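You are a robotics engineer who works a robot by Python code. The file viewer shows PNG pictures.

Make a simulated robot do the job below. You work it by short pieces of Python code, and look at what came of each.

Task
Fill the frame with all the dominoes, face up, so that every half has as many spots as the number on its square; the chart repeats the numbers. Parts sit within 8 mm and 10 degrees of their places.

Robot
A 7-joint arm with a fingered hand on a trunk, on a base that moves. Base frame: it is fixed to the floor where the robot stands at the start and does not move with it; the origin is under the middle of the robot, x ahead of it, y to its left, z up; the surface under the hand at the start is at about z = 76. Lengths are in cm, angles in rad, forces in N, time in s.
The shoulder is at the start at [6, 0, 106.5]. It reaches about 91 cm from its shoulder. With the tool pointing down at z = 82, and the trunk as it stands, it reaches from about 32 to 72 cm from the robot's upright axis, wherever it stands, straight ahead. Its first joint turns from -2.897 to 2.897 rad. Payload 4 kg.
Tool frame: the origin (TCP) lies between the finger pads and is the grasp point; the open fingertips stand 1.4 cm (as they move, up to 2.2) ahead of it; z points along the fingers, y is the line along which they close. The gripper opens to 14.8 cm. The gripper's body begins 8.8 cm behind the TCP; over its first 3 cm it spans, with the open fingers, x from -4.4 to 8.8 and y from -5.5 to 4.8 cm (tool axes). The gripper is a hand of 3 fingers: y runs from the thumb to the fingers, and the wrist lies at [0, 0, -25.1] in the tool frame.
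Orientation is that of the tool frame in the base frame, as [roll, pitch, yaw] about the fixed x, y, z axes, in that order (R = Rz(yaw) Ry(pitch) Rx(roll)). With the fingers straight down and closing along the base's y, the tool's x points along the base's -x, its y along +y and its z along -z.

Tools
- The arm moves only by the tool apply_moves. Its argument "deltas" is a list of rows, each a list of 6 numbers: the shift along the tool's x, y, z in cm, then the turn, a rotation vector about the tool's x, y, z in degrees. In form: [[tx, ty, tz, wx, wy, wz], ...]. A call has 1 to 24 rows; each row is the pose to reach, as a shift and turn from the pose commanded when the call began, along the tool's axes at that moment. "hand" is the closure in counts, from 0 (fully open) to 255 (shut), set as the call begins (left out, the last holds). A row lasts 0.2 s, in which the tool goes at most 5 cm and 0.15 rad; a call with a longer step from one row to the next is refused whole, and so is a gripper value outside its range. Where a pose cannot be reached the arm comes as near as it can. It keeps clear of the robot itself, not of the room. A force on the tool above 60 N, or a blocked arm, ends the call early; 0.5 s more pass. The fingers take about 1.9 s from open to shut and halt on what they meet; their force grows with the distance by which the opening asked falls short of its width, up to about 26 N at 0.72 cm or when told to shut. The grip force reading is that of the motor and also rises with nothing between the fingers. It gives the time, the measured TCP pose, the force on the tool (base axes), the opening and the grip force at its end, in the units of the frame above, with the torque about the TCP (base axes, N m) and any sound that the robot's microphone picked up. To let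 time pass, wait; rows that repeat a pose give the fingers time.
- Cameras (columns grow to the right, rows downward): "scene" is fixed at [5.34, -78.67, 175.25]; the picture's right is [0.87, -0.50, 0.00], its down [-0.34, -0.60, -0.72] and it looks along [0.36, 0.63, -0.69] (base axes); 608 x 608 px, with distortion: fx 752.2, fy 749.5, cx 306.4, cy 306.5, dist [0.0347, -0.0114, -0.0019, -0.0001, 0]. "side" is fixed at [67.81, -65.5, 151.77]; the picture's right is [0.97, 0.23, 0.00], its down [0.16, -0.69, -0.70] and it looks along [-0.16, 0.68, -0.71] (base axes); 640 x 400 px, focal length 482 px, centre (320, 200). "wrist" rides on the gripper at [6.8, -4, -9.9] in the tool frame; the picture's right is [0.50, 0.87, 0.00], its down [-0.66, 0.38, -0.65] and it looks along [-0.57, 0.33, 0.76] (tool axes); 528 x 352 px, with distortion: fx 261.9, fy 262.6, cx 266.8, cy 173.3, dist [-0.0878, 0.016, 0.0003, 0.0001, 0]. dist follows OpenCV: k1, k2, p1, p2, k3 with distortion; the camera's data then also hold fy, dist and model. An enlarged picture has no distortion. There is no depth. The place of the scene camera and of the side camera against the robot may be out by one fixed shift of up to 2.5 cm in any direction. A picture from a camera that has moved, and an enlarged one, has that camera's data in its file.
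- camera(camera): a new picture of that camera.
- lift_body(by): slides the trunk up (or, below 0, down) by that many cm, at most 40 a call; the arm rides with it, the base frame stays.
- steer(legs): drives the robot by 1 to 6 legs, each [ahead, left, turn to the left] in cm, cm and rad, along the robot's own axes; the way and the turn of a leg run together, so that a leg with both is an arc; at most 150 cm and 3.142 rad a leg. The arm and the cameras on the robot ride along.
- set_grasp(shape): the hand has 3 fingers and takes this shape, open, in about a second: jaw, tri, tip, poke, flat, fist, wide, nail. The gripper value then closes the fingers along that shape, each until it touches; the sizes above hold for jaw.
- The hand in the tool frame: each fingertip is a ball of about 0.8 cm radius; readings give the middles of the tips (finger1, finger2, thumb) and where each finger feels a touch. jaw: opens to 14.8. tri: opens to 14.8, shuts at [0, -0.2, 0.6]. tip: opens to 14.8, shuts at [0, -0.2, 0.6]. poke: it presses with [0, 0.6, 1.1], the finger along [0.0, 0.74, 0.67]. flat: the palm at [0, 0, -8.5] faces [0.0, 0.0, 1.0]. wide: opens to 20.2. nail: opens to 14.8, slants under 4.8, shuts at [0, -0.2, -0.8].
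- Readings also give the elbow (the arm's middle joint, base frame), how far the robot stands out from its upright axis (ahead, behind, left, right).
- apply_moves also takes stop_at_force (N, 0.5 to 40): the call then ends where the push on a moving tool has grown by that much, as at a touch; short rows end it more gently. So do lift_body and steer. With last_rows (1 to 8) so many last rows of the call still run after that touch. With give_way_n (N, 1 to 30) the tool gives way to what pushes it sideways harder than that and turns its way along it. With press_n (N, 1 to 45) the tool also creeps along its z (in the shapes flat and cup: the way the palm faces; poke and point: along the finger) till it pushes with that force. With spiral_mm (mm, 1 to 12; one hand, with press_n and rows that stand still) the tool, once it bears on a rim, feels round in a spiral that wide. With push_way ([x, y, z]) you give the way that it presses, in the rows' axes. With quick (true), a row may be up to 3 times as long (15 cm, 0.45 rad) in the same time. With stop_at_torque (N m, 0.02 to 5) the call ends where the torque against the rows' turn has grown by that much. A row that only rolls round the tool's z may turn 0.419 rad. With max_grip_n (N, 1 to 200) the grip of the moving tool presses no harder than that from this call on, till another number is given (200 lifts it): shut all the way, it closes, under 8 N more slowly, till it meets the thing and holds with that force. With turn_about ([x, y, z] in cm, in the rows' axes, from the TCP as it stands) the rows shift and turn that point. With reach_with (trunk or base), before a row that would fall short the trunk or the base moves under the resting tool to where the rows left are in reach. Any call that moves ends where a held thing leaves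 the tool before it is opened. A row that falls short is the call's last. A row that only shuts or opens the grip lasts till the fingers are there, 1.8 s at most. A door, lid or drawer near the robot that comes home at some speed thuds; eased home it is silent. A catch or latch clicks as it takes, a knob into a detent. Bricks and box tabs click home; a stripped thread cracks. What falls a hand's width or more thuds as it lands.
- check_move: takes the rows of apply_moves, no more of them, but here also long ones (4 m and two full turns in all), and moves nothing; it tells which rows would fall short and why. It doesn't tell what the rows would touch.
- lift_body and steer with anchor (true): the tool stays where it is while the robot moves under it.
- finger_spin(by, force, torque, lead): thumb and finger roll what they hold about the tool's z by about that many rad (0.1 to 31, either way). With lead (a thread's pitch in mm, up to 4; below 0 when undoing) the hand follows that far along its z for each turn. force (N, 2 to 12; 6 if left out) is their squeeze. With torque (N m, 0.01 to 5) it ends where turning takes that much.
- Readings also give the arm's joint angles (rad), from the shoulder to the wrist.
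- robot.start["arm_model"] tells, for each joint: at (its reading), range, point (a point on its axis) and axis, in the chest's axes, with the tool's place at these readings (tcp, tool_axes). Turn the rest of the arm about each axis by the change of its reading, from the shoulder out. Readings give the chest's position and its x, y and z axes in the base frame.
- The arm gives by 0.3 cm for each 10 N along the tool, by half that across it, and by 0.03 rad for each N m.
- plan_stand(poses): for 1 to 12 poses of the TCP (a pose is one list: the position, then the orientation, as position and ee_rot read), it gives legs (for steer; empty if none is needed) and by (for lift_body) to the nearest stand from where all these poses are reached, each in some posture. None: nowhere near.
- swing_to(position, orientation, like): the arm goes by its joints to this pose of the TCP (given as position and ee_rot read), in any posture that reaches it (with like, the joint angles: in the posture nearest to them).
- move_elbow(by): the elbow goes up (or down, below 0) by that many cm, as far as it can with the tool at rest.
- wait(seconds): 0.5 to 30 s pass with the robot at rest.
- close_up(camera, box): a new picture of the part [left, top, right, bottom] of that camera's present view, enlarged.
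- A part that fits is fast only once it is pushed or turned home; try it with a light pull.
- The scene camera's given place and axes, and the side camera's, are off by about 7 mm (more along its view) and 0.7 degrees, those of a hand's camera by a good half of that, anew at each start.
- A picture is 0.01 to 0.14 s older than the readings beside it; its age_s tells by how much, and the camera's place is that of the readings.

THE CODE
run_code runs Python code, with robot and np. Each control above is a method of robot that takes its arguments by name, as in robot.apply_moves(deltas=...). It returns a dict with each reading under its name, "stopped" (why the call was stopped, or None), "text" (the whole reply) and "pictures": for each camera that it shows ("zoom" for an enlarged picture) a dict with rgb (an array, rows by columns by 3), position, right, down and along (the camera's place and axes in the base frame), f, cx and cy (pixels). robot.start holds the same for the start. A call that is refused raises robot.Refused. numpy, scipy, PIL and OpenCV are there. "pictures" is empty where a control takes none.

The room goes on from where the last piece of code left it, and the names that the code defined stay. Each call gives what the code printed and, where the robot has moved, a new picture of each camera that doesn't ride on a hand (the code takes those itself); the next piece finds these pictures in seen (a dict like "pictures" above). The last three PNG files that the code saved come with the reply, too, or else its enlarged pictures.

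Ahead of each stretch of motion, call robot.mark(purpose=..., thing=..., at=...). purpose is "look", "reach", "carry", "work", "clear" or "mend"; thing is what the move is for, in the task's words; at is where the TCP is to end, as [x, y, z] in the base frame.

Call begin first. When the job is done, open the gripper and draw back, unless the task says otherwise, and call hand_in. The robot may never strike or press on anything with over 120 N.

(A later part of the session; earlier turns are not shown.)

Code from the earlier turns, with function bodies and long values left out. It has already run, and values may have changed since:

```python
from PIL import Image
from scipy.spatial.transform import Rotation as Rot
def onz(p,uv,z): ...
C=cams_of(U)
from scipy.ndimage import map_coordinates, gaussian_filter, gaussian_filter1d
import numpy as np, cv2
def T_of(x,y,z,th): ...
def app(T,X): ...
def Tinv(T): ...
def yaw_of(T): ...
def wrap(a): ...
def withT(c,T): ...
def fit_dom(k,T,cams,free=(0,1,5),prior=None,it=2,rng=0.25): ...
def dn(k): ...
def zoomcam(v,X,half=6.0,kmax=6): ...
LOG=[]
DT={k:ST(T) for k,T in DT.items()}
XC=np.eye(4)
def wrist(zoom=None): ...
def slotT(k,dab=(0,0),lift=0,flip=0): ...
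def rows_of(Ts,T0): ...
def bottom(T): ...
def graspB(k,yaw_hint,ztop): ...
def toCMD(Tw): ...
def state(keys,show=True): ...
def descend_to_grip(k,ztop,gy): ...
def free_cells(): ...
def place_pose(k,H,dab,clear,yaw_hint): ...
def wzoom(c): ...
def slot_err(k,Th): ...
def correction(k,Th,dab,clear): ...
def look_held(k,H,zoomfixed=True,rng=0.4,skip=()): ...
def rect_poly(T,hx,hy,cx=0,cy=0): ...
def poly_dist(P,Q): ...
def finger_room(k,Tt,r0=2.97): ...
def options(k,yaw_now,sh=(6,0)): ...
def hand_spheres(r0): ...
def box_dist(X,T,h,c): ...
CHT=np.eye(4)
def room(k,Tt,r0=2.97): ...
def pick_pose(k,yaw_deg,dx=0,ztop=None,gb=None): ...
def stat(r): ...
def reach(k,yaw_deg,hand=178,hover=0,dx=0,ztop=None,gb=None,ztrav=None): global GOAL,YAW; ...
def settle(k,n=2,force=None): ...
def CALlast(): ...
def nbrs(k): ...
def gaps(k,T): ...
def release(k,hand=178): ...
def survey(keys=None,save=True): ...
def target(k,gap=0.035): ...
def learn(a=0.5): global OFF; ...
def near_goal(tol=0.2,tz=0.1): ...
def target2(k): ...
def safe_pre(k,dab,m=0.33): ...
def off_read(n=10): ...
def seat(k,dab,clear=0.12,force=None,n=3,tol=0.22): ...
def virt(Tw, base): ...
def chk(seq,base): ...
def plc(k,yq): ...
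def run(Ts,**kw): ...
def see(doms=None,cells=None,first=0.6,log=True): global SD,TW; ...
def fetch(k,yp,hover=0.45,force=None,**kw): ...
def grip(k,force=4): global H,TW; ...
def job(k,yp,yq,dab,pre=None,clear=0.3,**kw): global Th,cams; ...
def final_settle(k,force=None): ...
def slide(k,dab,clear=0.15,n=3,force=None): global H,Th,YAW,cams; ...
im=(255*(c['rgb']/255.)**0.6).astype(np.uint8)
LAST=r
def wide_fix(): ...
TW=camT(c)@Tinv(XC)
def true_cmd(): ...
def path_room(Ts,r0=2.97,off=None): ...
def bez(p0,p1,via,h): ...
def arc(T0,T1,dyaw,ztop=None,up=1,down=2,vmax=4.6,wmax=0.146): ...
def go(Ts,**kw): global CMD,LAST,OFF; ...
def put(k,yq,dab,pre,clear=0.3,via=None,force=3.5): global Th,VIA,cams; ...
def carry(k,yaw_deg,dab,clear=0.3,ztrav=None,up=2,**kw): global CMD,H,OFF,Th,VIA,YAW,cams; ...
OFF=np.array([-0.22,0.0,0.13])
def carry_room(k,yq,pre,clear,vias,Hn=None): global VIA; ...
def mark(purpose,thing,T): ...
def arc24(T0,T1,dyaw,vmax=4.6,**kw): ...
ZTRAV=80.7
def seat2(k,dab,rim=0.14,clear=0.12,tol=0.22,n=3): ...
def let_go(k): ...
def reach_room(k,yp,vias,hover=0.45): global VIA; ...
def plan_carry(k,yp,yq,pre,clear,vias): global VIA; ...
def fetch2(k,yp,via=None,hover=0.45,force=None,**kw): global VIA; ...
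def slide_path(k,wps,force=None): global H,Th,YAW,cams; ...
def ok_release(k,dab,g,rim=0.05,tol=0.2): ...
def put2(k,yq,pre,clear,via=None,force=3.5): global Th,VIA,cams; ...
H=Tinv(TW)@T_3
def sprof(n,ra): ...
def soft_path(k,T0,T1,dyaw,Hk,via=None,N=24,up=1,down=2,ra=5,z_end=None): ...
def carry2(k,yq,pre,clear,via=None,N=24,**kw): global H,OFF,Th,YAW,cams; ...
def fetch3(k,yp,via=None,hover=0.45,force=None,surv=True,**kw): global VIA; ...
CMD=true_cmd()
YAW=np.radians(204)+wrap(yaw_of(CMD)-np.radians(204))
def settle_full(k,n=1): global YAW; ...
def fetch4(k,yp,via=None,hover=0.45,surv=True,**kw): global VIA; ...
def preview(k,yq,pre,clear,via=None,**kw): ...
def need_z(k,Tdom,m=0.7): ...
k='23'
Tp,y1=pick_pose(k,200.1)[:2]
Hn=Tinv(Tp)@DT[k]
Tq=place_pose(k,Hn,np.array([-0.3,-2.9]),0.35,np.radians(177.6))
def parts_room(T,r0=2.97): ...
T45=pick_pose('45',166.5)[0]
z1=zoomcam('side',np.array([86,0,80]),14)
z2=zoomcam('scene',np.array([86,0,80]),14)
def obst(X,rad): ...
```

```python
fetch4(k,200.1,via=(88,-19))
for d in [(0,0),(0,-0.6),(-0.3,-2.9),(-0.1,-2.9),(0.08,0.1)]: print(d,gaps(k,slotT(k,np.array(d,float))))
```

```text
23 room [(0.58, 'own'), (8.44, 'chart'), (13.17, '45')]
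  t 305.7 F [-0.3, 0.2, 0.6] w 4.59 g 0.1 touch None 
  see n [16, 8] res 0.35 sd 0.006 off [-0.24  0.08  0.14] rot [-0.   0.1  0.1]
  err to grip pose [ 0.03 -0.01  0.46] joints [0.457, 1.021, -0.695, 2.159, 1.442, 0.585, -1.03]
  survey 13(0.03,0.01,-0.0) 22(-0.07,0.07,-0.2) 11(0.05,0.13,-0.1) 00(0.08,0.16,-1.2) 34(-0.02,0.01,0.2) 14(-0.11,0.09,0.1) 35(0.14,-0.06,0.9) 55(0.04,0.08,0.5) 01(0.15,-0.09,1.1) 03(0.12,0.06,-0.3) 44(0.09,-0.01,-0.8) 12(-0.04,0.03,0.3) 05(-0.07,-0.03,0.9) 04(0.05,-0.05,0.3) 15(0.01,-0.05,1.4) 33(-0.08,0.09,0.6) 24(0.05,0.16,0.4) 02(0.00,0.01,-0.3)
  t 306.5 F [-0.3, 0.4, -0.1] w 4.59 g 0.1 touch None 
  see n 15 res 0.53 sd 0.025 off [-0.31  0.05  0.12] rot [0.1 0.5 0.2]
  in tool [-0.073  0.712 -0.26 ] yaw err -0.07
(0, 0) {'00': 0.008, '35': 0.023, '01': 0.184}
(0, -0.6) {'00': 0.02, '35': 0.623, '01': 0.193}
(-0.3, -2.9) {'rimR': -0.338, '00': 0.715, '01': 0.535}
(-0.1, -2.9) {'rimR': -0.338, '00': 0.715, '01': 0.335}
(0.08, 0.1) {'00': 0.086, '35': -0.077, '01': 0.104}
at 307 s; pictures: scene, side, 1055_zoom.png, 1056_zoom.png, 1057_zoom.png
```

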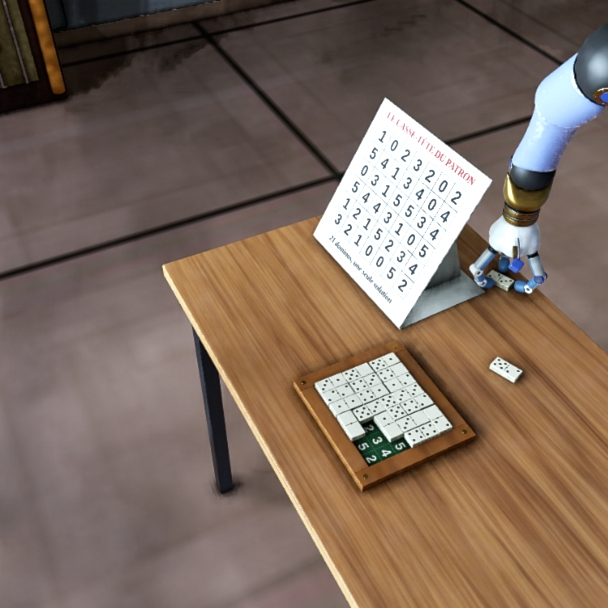

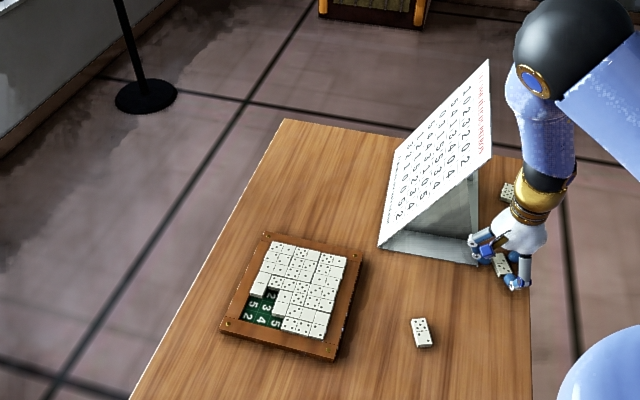

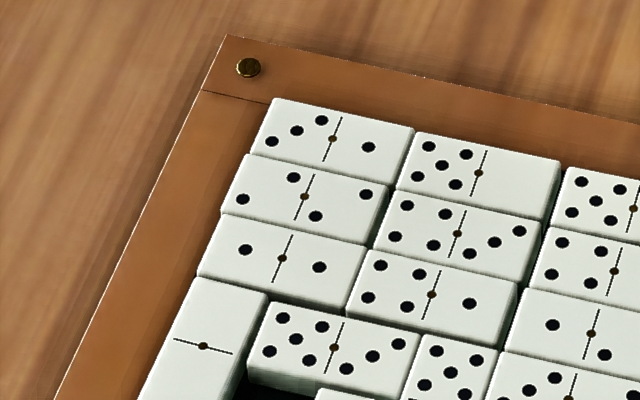

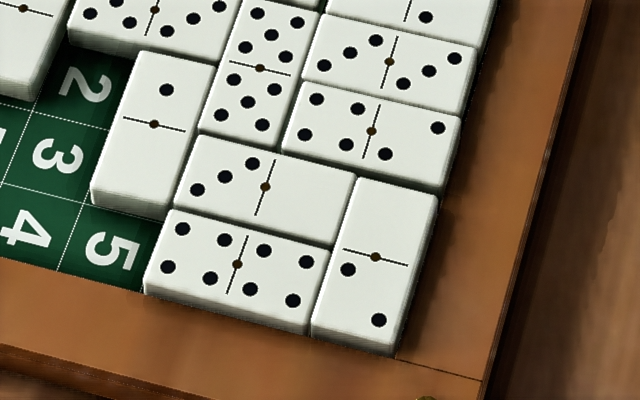

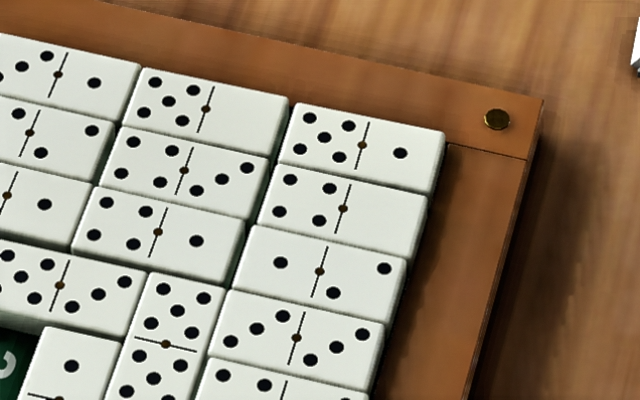

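```python
Th,cams=grip(k,3.7)
if H[2,3]>-0.283 or not LAST.get('touch') or None in LAST['touch']: print('CHECK grip')
else: carry2(k,177.6,(-0.17,-2.6),0.40,via=(89,-21),ra=4.5)
```

```text
t 308.4 F [-0.1, 0.6, -0.9] w 2.66 g 3.6 touch [[1.23, 1.11, 0.03], [-1.19, 1.1, -0.05], [-0.22, -1.73, -0.11]] 
  see n [6] res 0.26 sd 0.162 off [-0.28  0.2   0.1 ] rot [-0.   0.2  0.2]
held 23 [4, 1, 2] 0.8 W [88.089 -4.547 77.336] yaw -70.28 tilt [0.02 0.6 ] | in tool [ 0.007  0.701 -0.285] -89.53
  path: step 2.99 0.021 short 0.0 room 2.95 z [0.2 0.7 0.9 0.9 0.9 0.9 1.1 1.4 1.7 1.7 1.7 2.  2.3 2.6 2.9 2.9 2.9 2.9
 2.9 2.9 2.9 2.9 2.4 1.9]
  t 313.6 F [-0.5, 0.2, 0.2] w 2.66 g 3.8 touch [[1.14, 1.17, -0.08], [-1.11, 1.02, -0.08], [0.12, -1.57, -0.12]] 
  see n 85 res 0.5 sd 0.005 off [-0.27  0.15  0.09] rot [-0.2  0.  -0.1]
held 23 [5, 3, 3] 1.5 W [ 47.804 -25.222  79.235] yaw -91.5 tilt [0.64 2.  ] | in tool [-0.002  0.746 -0.277] -90.56
  slot d [-0.194 -2.515] ang 0.92 bottom z [0.793 0.818 0.649 0.624] tips clear 0.365
  gaps {'rimR': 0.03, '00': 0.347, '01': 0.46}
at 314 s; pictures: scene, side, 1071_zoom.png, 1072_zoom.png, 1073_zoom.png
```

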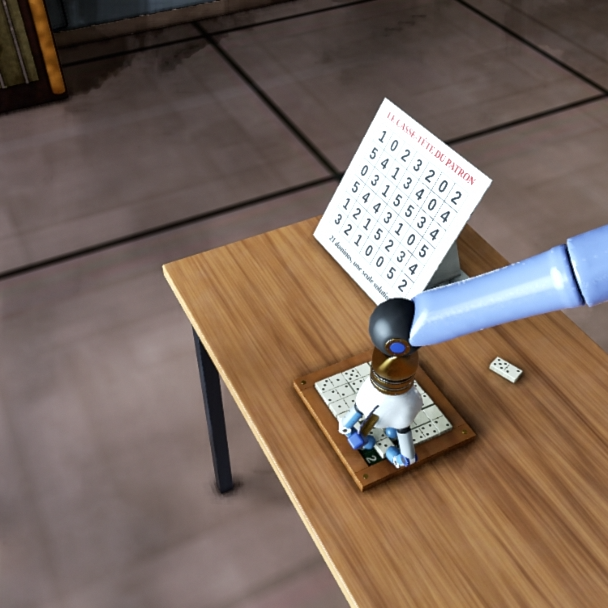

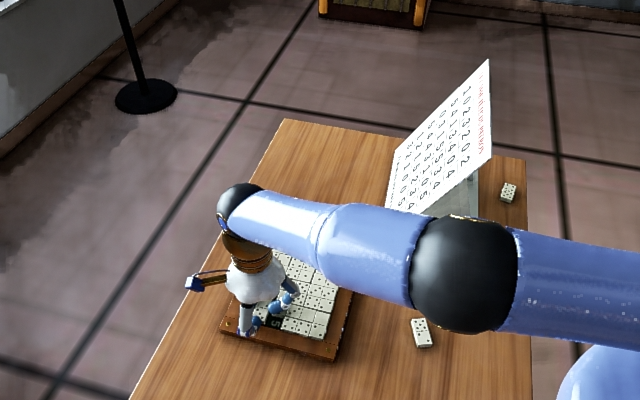

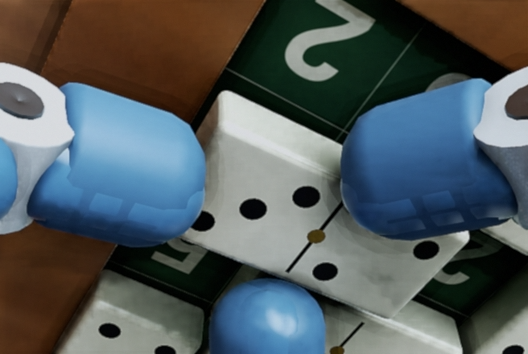

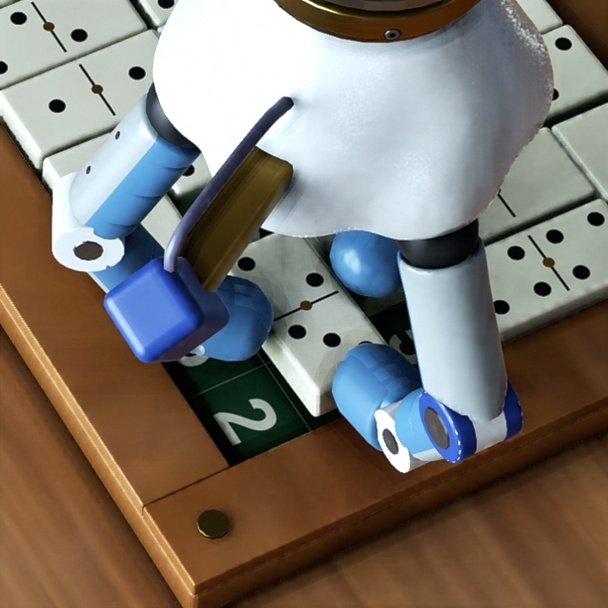

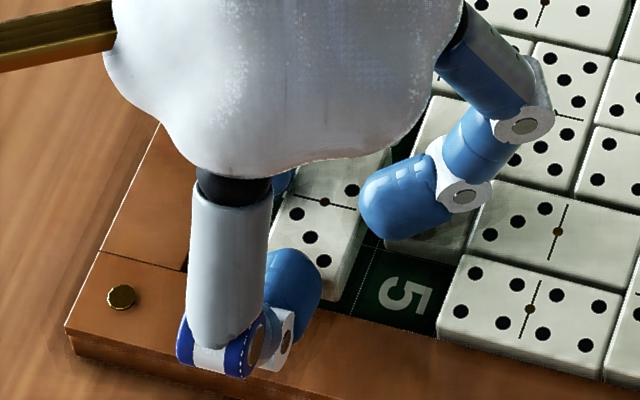

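```python
learn(); dab=np.array([0.14,0.02])
g=slide_path(k,[((0.15,-2.42),0.32,2),((0.16,-1.9),0.28,2),((0.15,-0.3),0.22,3),(dab,0.15,2)]); learn(0.3)
if ok_release(k,dab,g,tol=0.14): let_go(k)
else: print('CHECK')
```

```text
t 315.6 F [-0.2, 0.5, 0.5] w 2.66 g 3.8 touch [[1.17, 1.07, -0.09], [-1.14, 1.18, -0.04], [0.07, -1.64, -0.21]] 
  see n 85 res 0.49 sd 0.004 off [-0.29  0.07  0.15] rot [-0.2  0.   0.3]
held 23 [5, 5, 3] 1.87 W [ 48.225 -22.785  79.066] yaw -92.05 tilt [0.63 2.25] | in tool [-0.007  0.748 -0.267] -90.52
  slot d [ 0.125 -0.068] ang 0.37 bottom z [0.636 0.659 0.469 0.445] tips clear 0.207
  gaps {'00': 0.119, '35': 0.098, '01': 0.074}
  t 316.4 F [0.6, 0.4, -0.1] w 4.76 g 0.1 touch None 
  see n 87 res 0.43 sd 0.004 off [-0.31  0.05  0.16] rot [-0.1  0.1  0.3]
  released 23 [8, 8, 7] 0.77 bottom z [-0.007 -0.004  0.001 -0.002]
  d [ 0.096 -0.004] ang -0.39 {'00': 0.121, '35': 0.019, '01': 0.072}
at 316 s; pictures: scene, side, a.png
```

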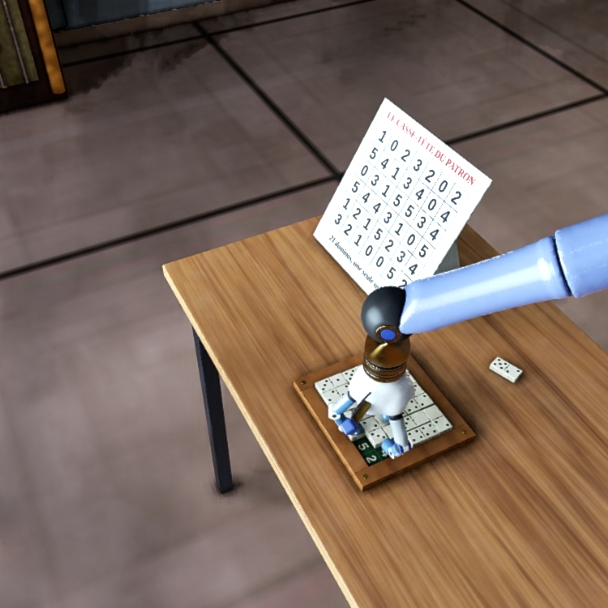

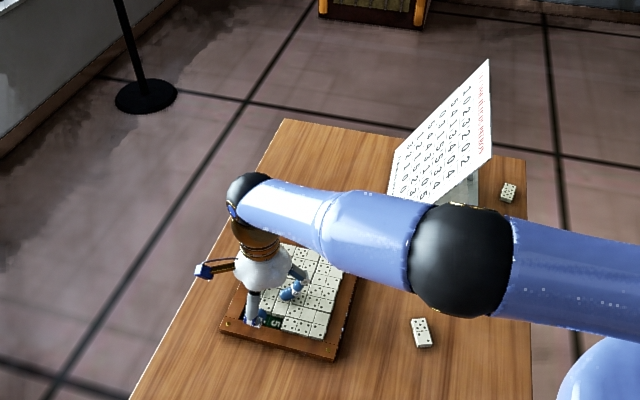

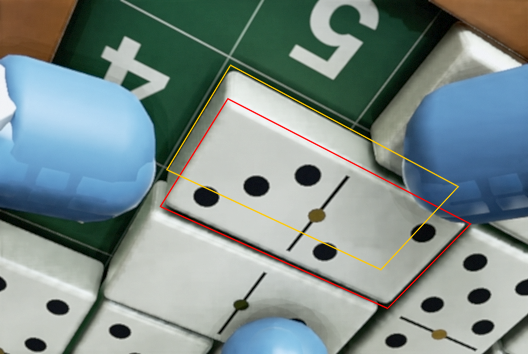

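```python
k='45'
Tp,y1=pick_pose(k,166.5)[:2]; print(Tp[:3,3].round(1),room(k,Tp),round(path_room([toCMD(Tp)]),2))
z1=zoomcam('side',np.array([90,8,76.2]),12); Image.fromarray(z1['rgb']).save('a.png')
Tq,*r_=fit_dom(k,DT[k],[zoomcam('side',DT[k][:3,3],5)]); print((Tq[:3,3]-DT[k][:3,3]).round(2),r_)
sd=zoomcam('side',np.array([80,-10,76.2]),40)
im=z1['rgb'].astype(float); red=im[...,0]-im[...,2]
for v in (150,250,350):
    rowp=gaussian_filter1d(red[v-3:v+4].mean(0),1.5); u=340+int(np.argmin(np.diff(rowp)[340:600])); print(v,u,onz(z1,(u,v),76.2).round(1))
for yaw in (166.5,190,210,230):
    out=[]
    for yy in (15,10,5,0,-5,-10,-14):
        for x in np.arange(70,96,0.5):
            T=Tp.copy(); T[:3,:3]=Rot.from_rotvec([0,0,np.radians(yaw-166.5)]).as_matrix()@Tp[:3,:3]; T[:3,3]=x,yy,78.0
            if all(path_room([toCMD(T@np.eye(4))],off=OFF+[dx,0,0])>2.5 for dx in (0,1,2,4,8)): break
        out.append(x)
    print(yaw,out)
```

```text
[90.1 15.2 77.1] [(0.58, 'own'), (6.56, 'chart'), (28.71, 'frame')] 2.6
[-0. -0.  0.] [[12], 0.3154894630937668]
Traceback (most recent call last):
  File "code125", line 5, in <module>
    sd=zoomcam('side',np.array([80,-10,76.2]),40)
Refused: -51 is not a number from 0 to 640
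at 316 s; pictures: a.png
```

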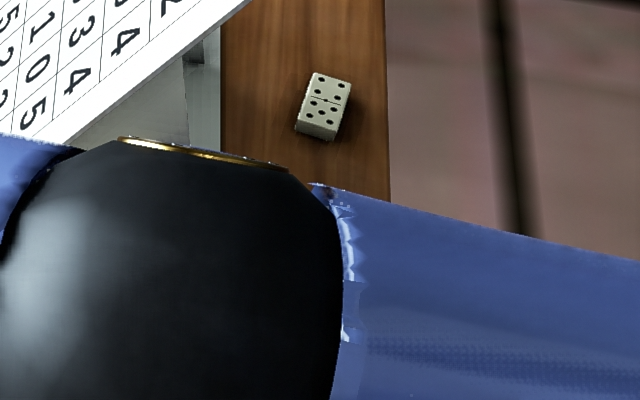

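```python
for uv in [(386,20),(388,100),(390,195),(220,20),(220,140)]: print(uv,onz(z1,uv,76.2).round(1))
print(onz(C['side'] if 'side' in C else seen['side'],(532,390),76.2).round(1) if False else '')
for yaw in (166.5,190,210,230,250):
    out=[]
    for yy in (15,10,5,0,-5,-10,-14):
        for x in np.arange(96,60,-0.5):
            T=Tp.copy(); T[:3,:3]=Rot.from_rotvec([0,0,np.radians(yaw-166.5)]).as_matrix()@Tp[:3,:3]; T[:3,3]=x,yy,78.0
            if path_room([toCMD(T)])<2.5: break
        out.append(float(x)+0.5)
    print(yaw,out)
```

```text
(386, 20) [94.9 26.  76.2]
(388, 100) [94.5 18.1 76.2]
(390, 195) [94.1  9.6 76.2]
(220, 20) [84.  23.4 76.2]
(220, 140) [84.  11.9 76.2]

166.5 [90.0, 88.0, 92.0, 91.5, 90.0, 87.0, 75.0]
190 [91.0, 89.0, 90.5, 91.0, 89.5, 87.0, 75.0]
210 [89.0, 88.0, 88.0, 92.0, 88.0, 87.0, 75.0]
230 [88.0, 88.0, 91.0, 90.0, 88.0, 87.0, 75.0]
250 [88.0, 88.0, 90.0, 88.0, 88.0, 87.0, 75.0]
at 316 s; pictures: none, as the robot has not moved
```

```python
z1=zoomcam('side',np.array([82,12,80]),7); Image.fromarray(z1['rgb']).save('a.png')
S=hand_spheres(2.97); print(S[S[:,2]<-8].round(1).tolist())
def wall_room(Ts):
    S=hand_spheres(2.97); Tb=np.eye(4); Tb[:3,:3]=Rot.from_rotvec([0,np.radians(-16.3),0]).as_matrix(); Tb[:3,3]=83.1,9.75,76.4
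    return round(min(float((box_dist(app(T,S[:,:3])+OFF,Tb,[3,9.45,11],[-3,0,11])-S[:,3]).min()) for T in Ts),2)
print(wall_room([toCMD(Tp)]))
Tg=toCMD(Tp); Tg[2,3]+=0.45
for via in [[(93,-28),(92,-12)],[(95,-28),(93,-12)],[(98,-26),(92,-16)],[(100,-24),(91,-18)],[(100,-28),(92,-14)]]:
    VIA=via; Ts=arc24(CMD,Tg,y1-YAW,ztop=ZTRAV); VIA=None
    print(via,len(Ts),round(path_room(Ts),2),wall_room(Ts),round(max(T[0,3] for T in Ts),1),robot.check_move(deltas=rows_of(Ts,CMD))['text'][:40])
```

```text
[[3.7, 2.2, -8.4, 1.1], [3.5, 2.0, -9.0, 1.1], [-3.7, 2.2, -8.4, 1.1], [-3.5, 2.0, -9.0, 1.1], [0.0, -4.3, -8.4, 1.1], [0.0, -4.0, -9.0, 1.1], [7.3, -4.3, -11.0, 1.9], [0.0, 0.0, -11.0, 5.6]]
0.29
[(93, -28), (92, -12)] 21 2.21 0.41 90.9 every row is in reach
fingertips at the 
[(95, -28), (93, -12)] 22 2.51 0.41 91.5 every row is in reach
fingertips at the 
[(98, -26), (92, -16)] 22 2.35 0.41 91.4 every row is in reach
fingertips at the 
[(100, -24), (91, -18)] 22 2.12 0.41 91.3 every row is in reach
fingertips at the 
[(100, -28), (92, -14)] 22 2.55 0.41 91.8 every row is in reach
fingertips at the
at 316 s; pictures: scene, side, a.png
```

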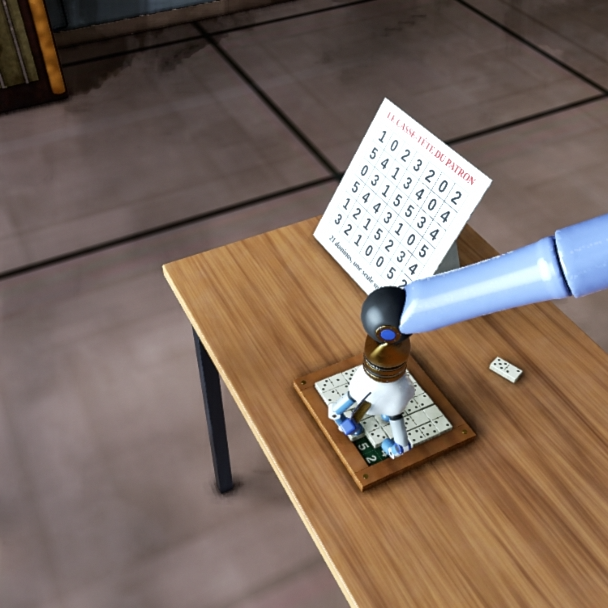

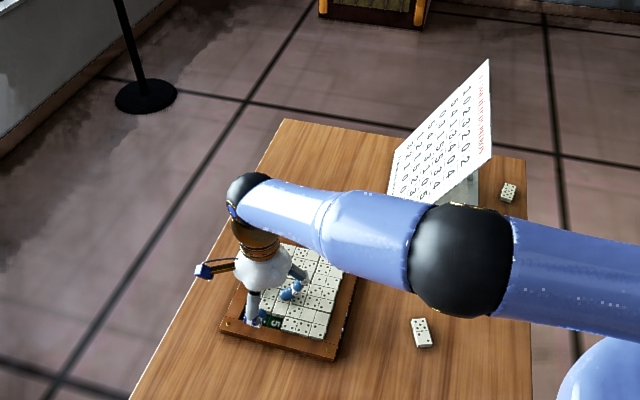

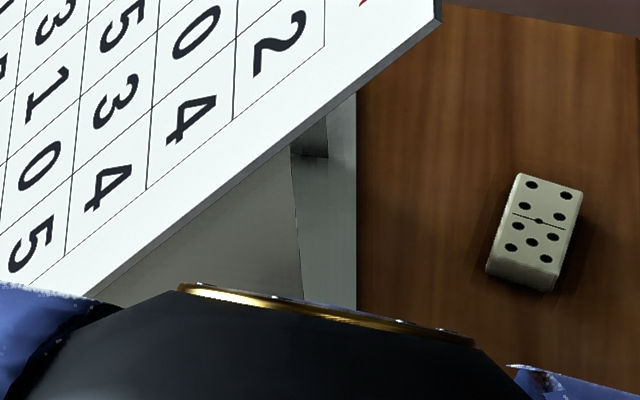

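```python
fetch4(k,166.5,via=[(95,-28),(93,-12)])
for d in [(0,0),(-0.3,-0.4),(0.12,0.1)]: print(d,gaps(k,slotT(k,np.array(d,float))))
```

```text
45 room [(0.58, 'own'), (6.56, 'chart'), (28.71, 'frame')]
  t 321.1 F [0.9, -0.3, 0.4] w 4.41 g 0.1 touch None 
  see n [12, 12] res 0.36 sd 0.006 off [-0.3   0.02  0.03] rot [-0.1 -0.1  0.3]
  err to grip pose [-0.    0.08  0.36] joints [0.757, 1.351, -0.909, 1.405, 1.182, 0.984, -0.129]
  survey 13(0.03,0.01,-0.0) 22(-0.07,0.07,-0.2) 11(0.05,0.13,-0.1) 00(0.08,0.16,-1.2) 34(-0.02,0.01,0.2) 14(-0.11,0.09,0.1) 35(0.14,-0.03,0.3) 55(0.05,0.08,0.6) 01(0.16,-0.08,0.8) 03(0.12,0.06,-0.3) 44(0.09,-0.01,-0.8) 12(-0.04,0.03,0.3) 05(-0.07,-0.03,0.9) 04(0.05,-0.05,0.3) 15(0.01,-0.05,1.4) 33(-0.08,0.09,0.6) 24(0.05,0.16,0.4) 02(0.00,0.01,-0.3) 23(0.10,-0.00,-0.4)
  t 321.8 F [-0.1, 0.0, 0.1] w 4.41 g 0.0 touch None 
  see n [12, 12] res 0.36 sd 0.006 off [-0.28  0.06  0.17] rot [-0.  -0.1  0.2]
  in tool [ 0.013  0.66  -0.116] yaw err 0.17
  t 322.4 F [-0.7, -1.3, 0.1] w 4.41 g 0.0 touch None 
  see n 12 res 0.48 sd 0.025 off [-0.28  0.05  0.06] rot [ 0.2 -0.3  0.2]
  in tool [-0.005  0.714 -0.356] yaw err -0.03
(0, 0) {'rimR': 0.041, '01': 0.021, '03': 0.276, '44': 0.238, '23': 0.108}
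(-0.3, -0.4) {'rimR': -0.359, '01': 0.421, '03': 0.576, '44': 0.538, '23': 0.508}
(0.12, 0.1) {'rimR': 0.141, '01': -0.079, '03': 0.156, '44': 0.119, '23': 0.008}
at 322 s; pictures: scene, side, 1105_zoom.png, 1106_zoom.png, 1109_zoom.png
```

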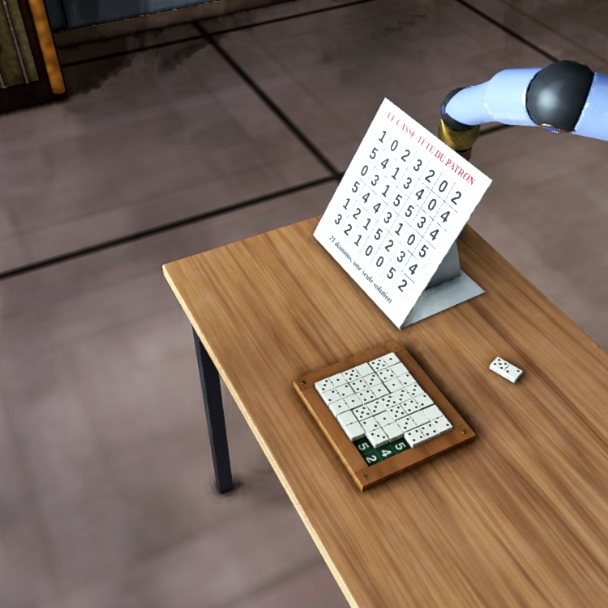

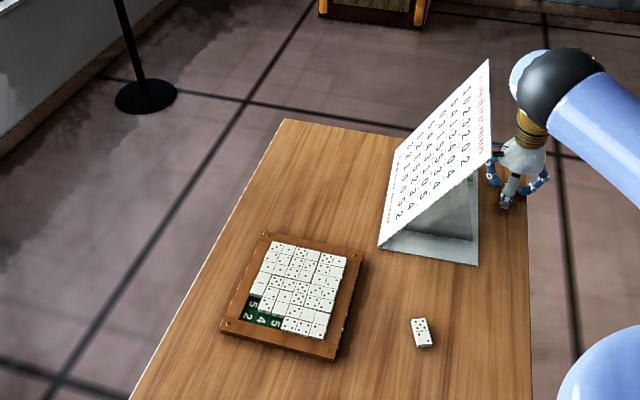

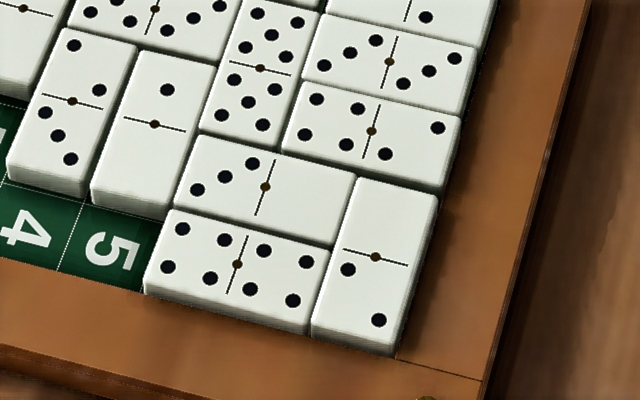

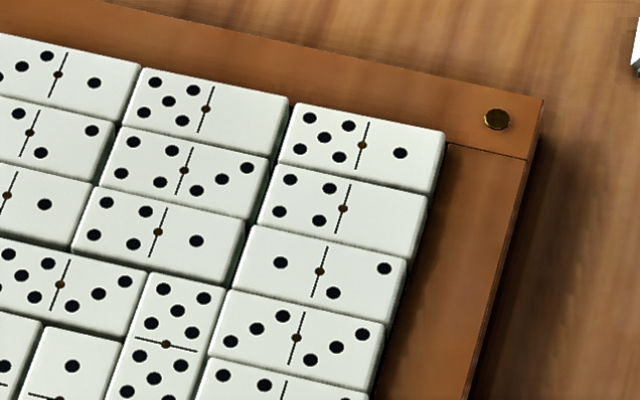

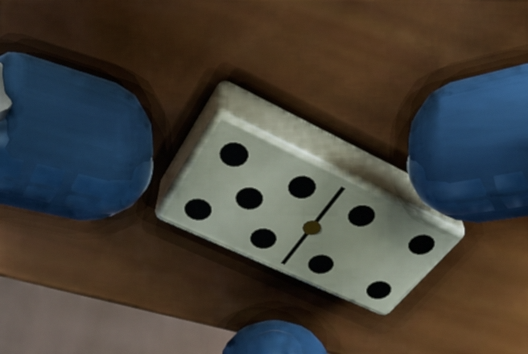

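```python
for T,r,kw in LOG[-3:]: print(r['position'],r['ee_rot'],T[:3,3].round(2),r['fingertips'])
def depth(k):
    c=withT(wrist(),TW@XC); cz=wzoom(c)
    T_,n_,e_=fit_dom(k,DT[k],[cz],free=(0,1,2,5),rng=0.3); Hh=Tinv(TW)@T_; print('  wrist-only',Hh[:3,3].round(3),n_,round(e_,2)); return Hh
Hh=depth(k); Hh=depth(k)
print(TW.round(4))
```

```text
[90.37, 15.08, 77.27] [-3.141, 0.0, 2.909] [90.34 15.12 77.39] [[2.62, 1.52, -0.76], [-2.49, 1.52, -0.74], [0.0, -3.07, -0.8]]
[90.32, 15.22, 77.07] [-3.14, 0.001, 2.903] [90.36 15.19 77.03] [[2.62, 1.52, -0.76], [-2.49, 1.52, -0.74], [0.0, -3.07, -0.8]]
[90.33, 15.21, 76.96] [-3.14, 0.001, 2.903] [90.34 15.15 76.89] [[2.62, 1.52, -0.76], [-2.49, 1.52, -0.74], [0.0, -3.07, -0.8]]
  wrist-only [-0.01   0.715 -0.349] [12] 0.85
  wrist-only [-0.01   0.715 -0.349] [12] 0.84
[[-9.72600e-01  2.32500e-01  4.90000e-03  9.00620e+01]
 [ 2.32600e-01  9.72600e-01  2.60000e-03  1.52019e+01]
 [-4.20000e-03  3.70000e-03 -1.00000e+00  7.69512e+01]
 [ 0.00000e+00  0.00000e+00  0.00000e+00  1.00000e+00]]
at 322 s; pictures: 1114_zoom.png, 1116_zoom.png
```

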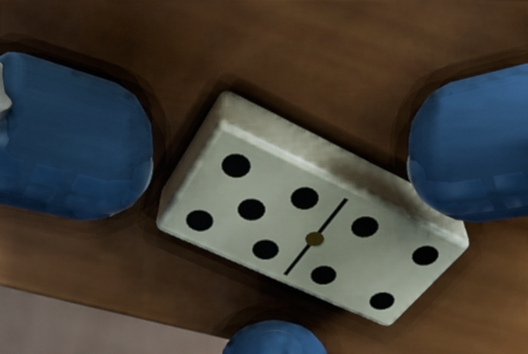

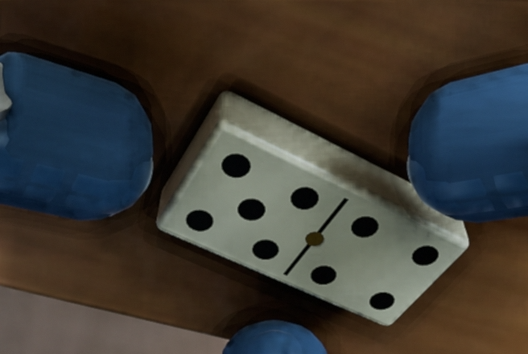

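```python
Tg=CMD.copy(); Tg[2,3]+=0.085
mark('reach',dn(k),Tg); r=go([Tg]); stat(r); see(); Hh=depth(k)
```

```text
t 322.8 F [-0.6, 0.3, 0.5] w 4.41 g 0.1 touch None 
  see n [12, 12] res 0.36 sd 0.006 off [-0.3   0.05  0.06] rot [-0.  -0.1  0. ]
  wrist-only [-0.024  0.722 -0.266] [12] 0.53
at 323 s; pictures: scene, side, 1119_zoom.png, 1121_zoom.png
```

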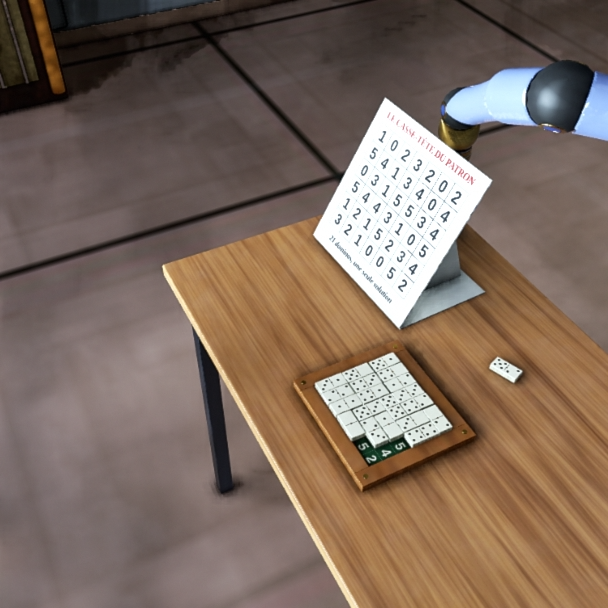

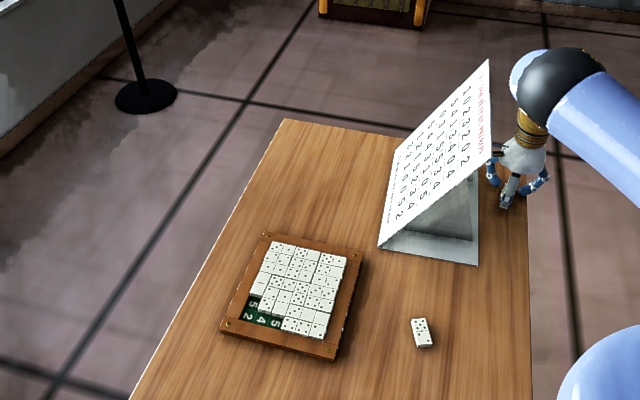

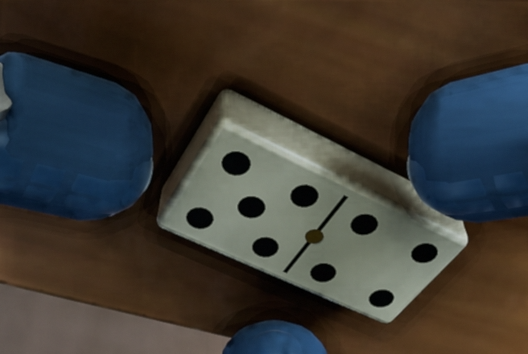

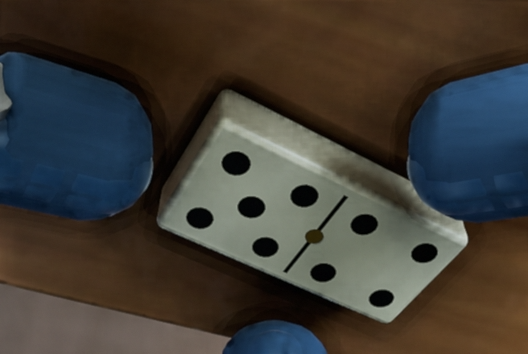

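```python
Hn=Tinv(TW)@DT[k]
def leg1(x,y,yaw,via,Hk,N=20):
    T1=CMD.copy(); dy=np.radians(yaw)-YAW; T1[:3,:3]=Rot.from_rotvec([0,0,dy]).as_matrix()@CMD[:3,:3]; T1[:2,3]=x-OFF[0],y-OFF[1]
    return soft_path(k,CMD,T1,dy,Hk,via,N=N,up=1,down=0,ra=4.5),dy
for x,y_,yaw,via in [(87.5,-14,185,(93.5,-3)),(87.5,-14,166.5,(93.5,-3)),(87,-15,195,[(91,5),(93,-5)]),(87,-15,185,[(91.5,5),(93,-5)])]:
    Ts,dy=leg1(x,y_,yaw,via,Hn); Tw=[T.copy() for T in Ts]
    for T in Tw: T[:3,3]+=OFF
    edge=min((93.65+0.049*(T@Hn)[1,3]-(T@Hn)[0,3]) for T in Tw); print('    edge',round(edge,2),robot.check_move(deltas=rows_of(Ts,CMD))['text'][:22])
Tq=place_pose(k,Hn,np.array([-0.2,-0.35]),0.45,np.radians(267.6))
Ts2=soft_path(k,Ts[-1],toCMD(Tq),np.radians(267.6-185),Hn,None,N=24,up=0,ra=4.5)
```

```text
path: step 2.06 0.021 short 0.0 room 1.99 z [0.2 0.7 0.9 0.9 0.9 0.9 0.9 0.9 0.9 0.9 0.9 0.9 0.9 0.9 0.9 0.9 0.9 0.9
 0.9 0.9]
    edge 2.51 every row is in reach

  path: step 2.06 0.0 short 0.0 room 1.6 z [0.2 0.7 0.9 0.9 0.9 0.9 0.9 0.9 0.9 0.9 0.9 0.9 0.9 0.9 0.9 0.9 0.9 0.9
 0.9 0.9]
    edge 2.41 every row is in reach

  path: step 2.13 0.032 short 0.0 room 1.78 z [0.2 0.7 0.9 0.9 0.9 0.9 0.9 0.9 0.9 0.9 0.9 0.9 0.9 0.9 0.9 0.9 0.9 0.9
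 0.9 0.9]
    edge 2.75 every row is in reach

  path: step 2.14 0.021 short 0.0 room 1.84 z [0.2 0.7 0.9 0.9 0.9 0.9 0.9 0.9 0.9 0.9 0.9 0.9 0.9 0.9 0.9 0.9 0.9 0.9
 0.9 0.9]
    edge 2.51 every row is in reach

  path: step 2.26 0.076 short 0.0 room 5.65 z [0.  0.  0.  0.  0.3 0.6 0.9 0.9 0.9 1.2 1.5 1.8 2.1 2.1 2.1 2.1 2.1 2.1
 2.1 2.1 2.1 2.1 1.6 1.1]
at 323 s; pictures: scene, side
```

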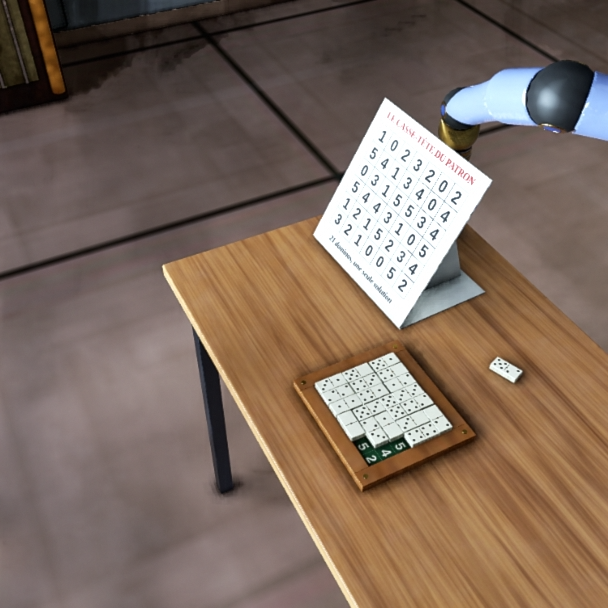

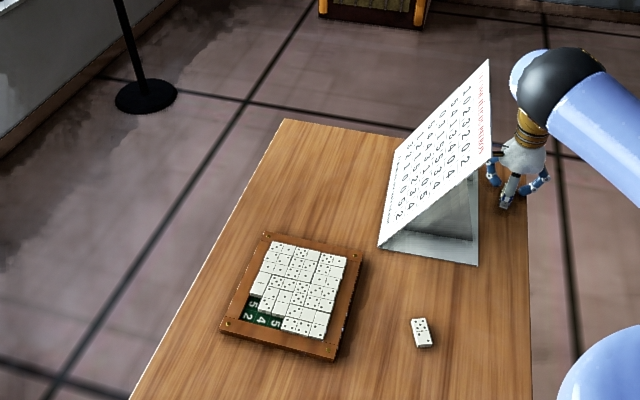

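```python
MINROOM=1.8
Th,cams=grip(k,3.7)
if H[2,3]>-0.283 or not LAST.get('touch') or None in LAST['touch']: print('CHECK grip')
else:
    Ts,dy=leg1(87.5,-14,185,(93.5,-3),H); ya=YAW; Ta=CMD.copy()
    mark('carry',dn(k),Ts[-1]); r=run(Ts); YAW=ya+wrap(yaw_of(CMD)-yaw_of(Ta))
    print(r['stopped'],r['grip_width'],r.get('touch'))
    if not r['stopped'] and r.get('touch') and None not in r['touch']:
        carry2(k,267.6,(-0.2,-0.35),0.45,up=0,ra=4.5)
```

```text
t 324.7 F [0.0, -0.3, 0.0] w 2.65 g 3.6 touch [[1.26, 1.03, -0.16], [-1.2, 1.08, -0.12], [-0.18, -1.64, -0.25]] 
  see n 0 res None sd 1.0 off [-0.28  0.08  0.09] rot [-0. -0. -0.]
held 45 [8] 0.47 W [90.217 15.942 77.371] yaw -103.77 tilt [ 0.05 -0.21] | in tool [ 0.002  0.765 -0.328] -89.86
  path: step 2.06 0.021 short 0.0 room 1.97 z [0.2 0.7 0.8 0.8 0.8 0.8 0.8 0.8 0.8 0.8 0.8 0.8 0.8 0.8 0.8 0.8 0.8 0.8
 0.8 0.8]
None 2.71 [[1.21, 1.07, -0.12], [-1.2, 1.13, -0.12], [-0.07, -1.51, -0.12]]
  path: step 2.3 0.077 short 0.0 room 4.91 z [0.  0.  0.  0.  0.3 0.6 0.9 0.9 0.9 1.2 1.5 1.8 2.1 2.1 2.1 2.1 2.1 2.1
 2.1 2.1 2.1 2.1 1.6 1.2]
  t 334.5 F [-1.3, -0.1, 0.3] w 2.73 g 4.4 touch [[1.24, 1.08, -0.12], [-1.18, 1.09, -0.05], [0.22, -1.52, -0.16]] 
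  see n 73 res 0.41 sd 0.007 off [-0.35 -0.    0.14] rot [-0.1  0.2 -0.1]
held 45 [9, 4, 6] 1.36 W [ 48.806 -26.963  79.432] yaw -2.16 tilt [-0.99  0.93] | in tool [ 0.025  0.843 -0.337] -90.22
  slot d [-0.328 -0.469] ang 0.26 bottom z [0.942 0.979 0.893 0.856] tips clear 0.498
  gaps {'rimR': -0.439, '01': 0.487, '03': 0.614, '44': 0.564, '23': 0.575}
at 334 s; pictures: scene, side, 1139_zoom.png, 1140_zoom.png, 1141_zoom.png
```

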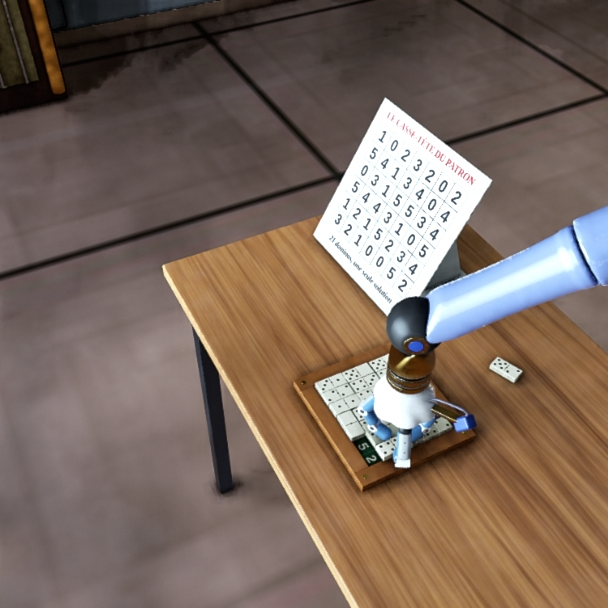

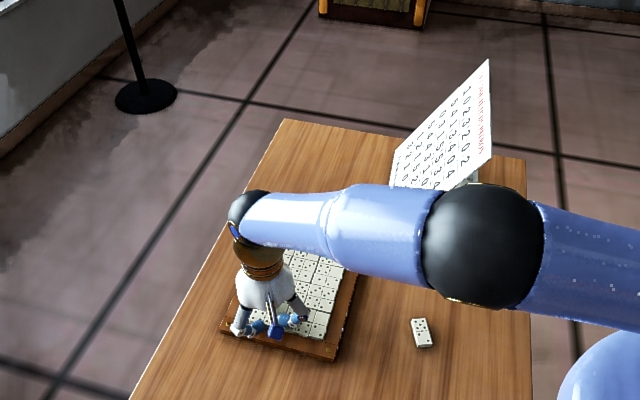

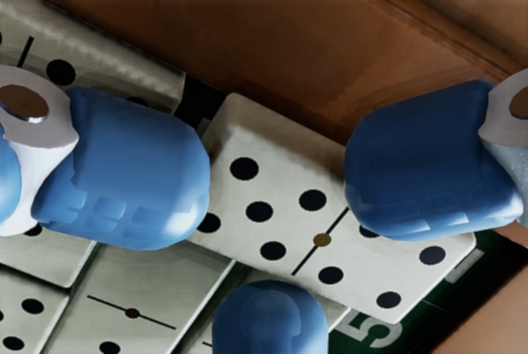

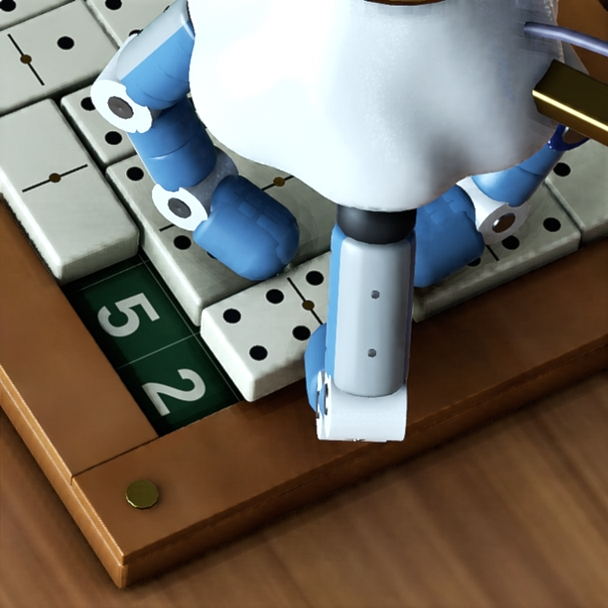

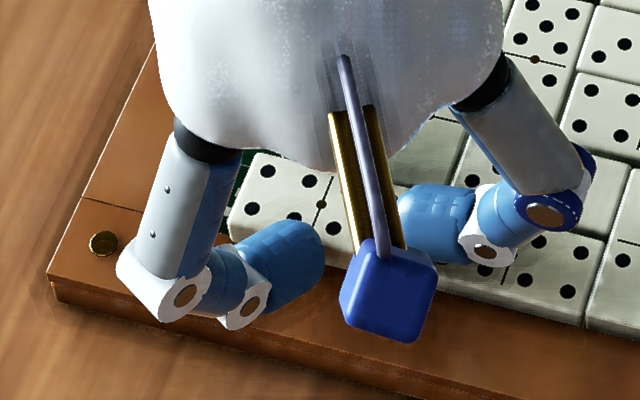

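```python
learn(); dab=np.array([0.16,0.12])
g=slide_path(k,[((0.12,-0.10),0.31,2),((0.16,0.11),0.28,2),(dab,0.14,1)]); learn(0.3)
if ok_release(k,dab,g,rim=0.06,tol=0.14): let_go(k)
else: print('CHECK')
```

```text
t 335.8 F [-0.1, 0.1, 0.0] w 2.72 g 3.6 touch [[1.2, 1.04, -0.11], [-1.19, 1.1, -0.08], None] 
  see n 63 res 0.46 sd 0.008 off [-0.44  0.07  0.16] rot [-0.1  0.2  0.2]
held 45 [9, 4, 6] 1.33 W [ 49.219 -26.33   79.088] yaw -2.45 tilt [-1.12  0.48] | in tool [ 0.031  0.852 -0.328] -89.9
  slot d [0.06  0.189] ang -0.03 bottom z [0.612 0.63  0.535 0.517] tips clear 0.163
  gaps {'rimR': 0.229, '01': -0.168, '03': 0.216, '44': 0.181, '23': -0.082}
  t 336.6 F [0.4, 0.4, 0.6] w 4.72 g 0.0 touch None 
  see n 69 res 0.44 sd 0.008 off [-0.43  0.08  0.16] rot [-0.   0.1  0.2]
  released 45 [12, 7, 8] 1.09 bottom z [0.004 0.002 0.002 0.004]
  d [0.042 0.177] ang 0.24 {'rimR': 0.208, '01': -0.157, '03': 0.239, '44': 0.193, '23': -0.069}
at 337 s; pictures: scene, side, a.png
```

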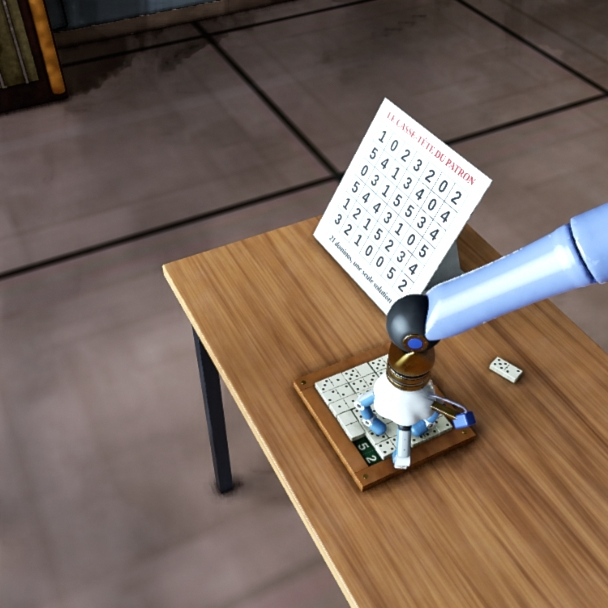

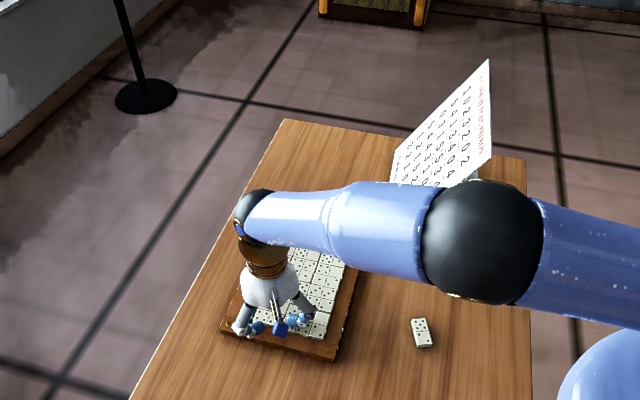

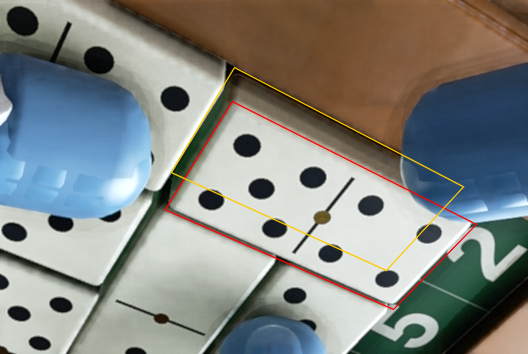

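```python
k='25'; MINROOM=2.3; ZTOP=-0.255
print(room(k,pick_pose(k,198.4)[0]),reach_room(k,198.4,[None]))
fetch4(k,198.4)
for d in [(0,0),(-0.25,-0.1),(0.1,0.15)]: print(d,gaps(k,slotT(k,np.array(d,float))))
```

```text
[(0.58, 'own'), (6.63, 'frame'), (11.33, 'chart')] [(None, 13, 10.56)]
25 room [(0.58, 'own'), (6.63, 'frame'), (11.33, 'chart')]
  t 339.4 F [0.4, 0.0, -0.1] w 4.7 g 0.0 touch None 
  see n [10, 10] res 0.32 sd 0.007 off [-0.24  0.06 -0.02] rot [0.1 0.  0.1]
  err to grip pose [0.11 0.03 0.29] joints [-0.126, 0.974, -0.606, 2.211, 1.48, 0.492, -0.428]
  survey 13(0.03,0.01,-0.0) 22(-0.07,0.07,-0.2) 11(0.05,0.13,-0.1) 00(0.08,0.16,-1.2) 34(-0.02,0.01,0.2) 14(-0.11,0.09,0.1) 35(0.14,-0.01,-0.1) 55(0.05,0.08,0.6) 01(0.13,0.11,-0.1) 03(0.12,0.06,-0.3) 44(0.09,-0.01,-0.8) 12(-0.04,0.03,0.3) 05(-0.07,-0.03,0.9) 04(0.05,-0.05,0.3) 15(0.01,-0.05,1.4) 33(-0.08,0.09,0.6) 24(0.05,0.16,0.4) 02(0.00,0.01,-0.3) 23(0.08,0.11,-0.0) 45(0.04,0.18,0.3)
  t 340.3 F [-0.3, -0.4, 0.0] w 4.7 g 0.0 touch None 
  see n [10, 10] res 0.23 sd 0.006 off [-0.27  0.04  0.09] rot [0.1 0.1 0.3]
  in tool [-0.037  0.713 -0.139] yaw err -0.16
  t 340.7 F [0.4, 0.4, -0.8] w 4.7 g 0.1 touch None 
  see n [10, 10] res 0.26 sd 0.006 off [-0.29  0.04  0.19] rot [0.1 0.  0. ]
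  in tool [-0.02   0.688 -0.158] yaw err 0.25
(0, 0) {'rimR': 0.081, 'rimN': 0.04, '00': 0.296, '23': 0.161, '45': 0.161}
(-0.25, -0.1) {'rimR': -0.019, 'rimN': -0.21, '00': 0.401, '23': 0.411, '45': 0.411}
(0.1, 0.15) {'rimR': 0.231, 'rimN': 0.14, '00': 0.145, '23': 0.061, '45': 0.061}
at 341 s; pictures: scene, side, 1165_zoom.png, 1168_zoom.png, 1171_zoom.png
```

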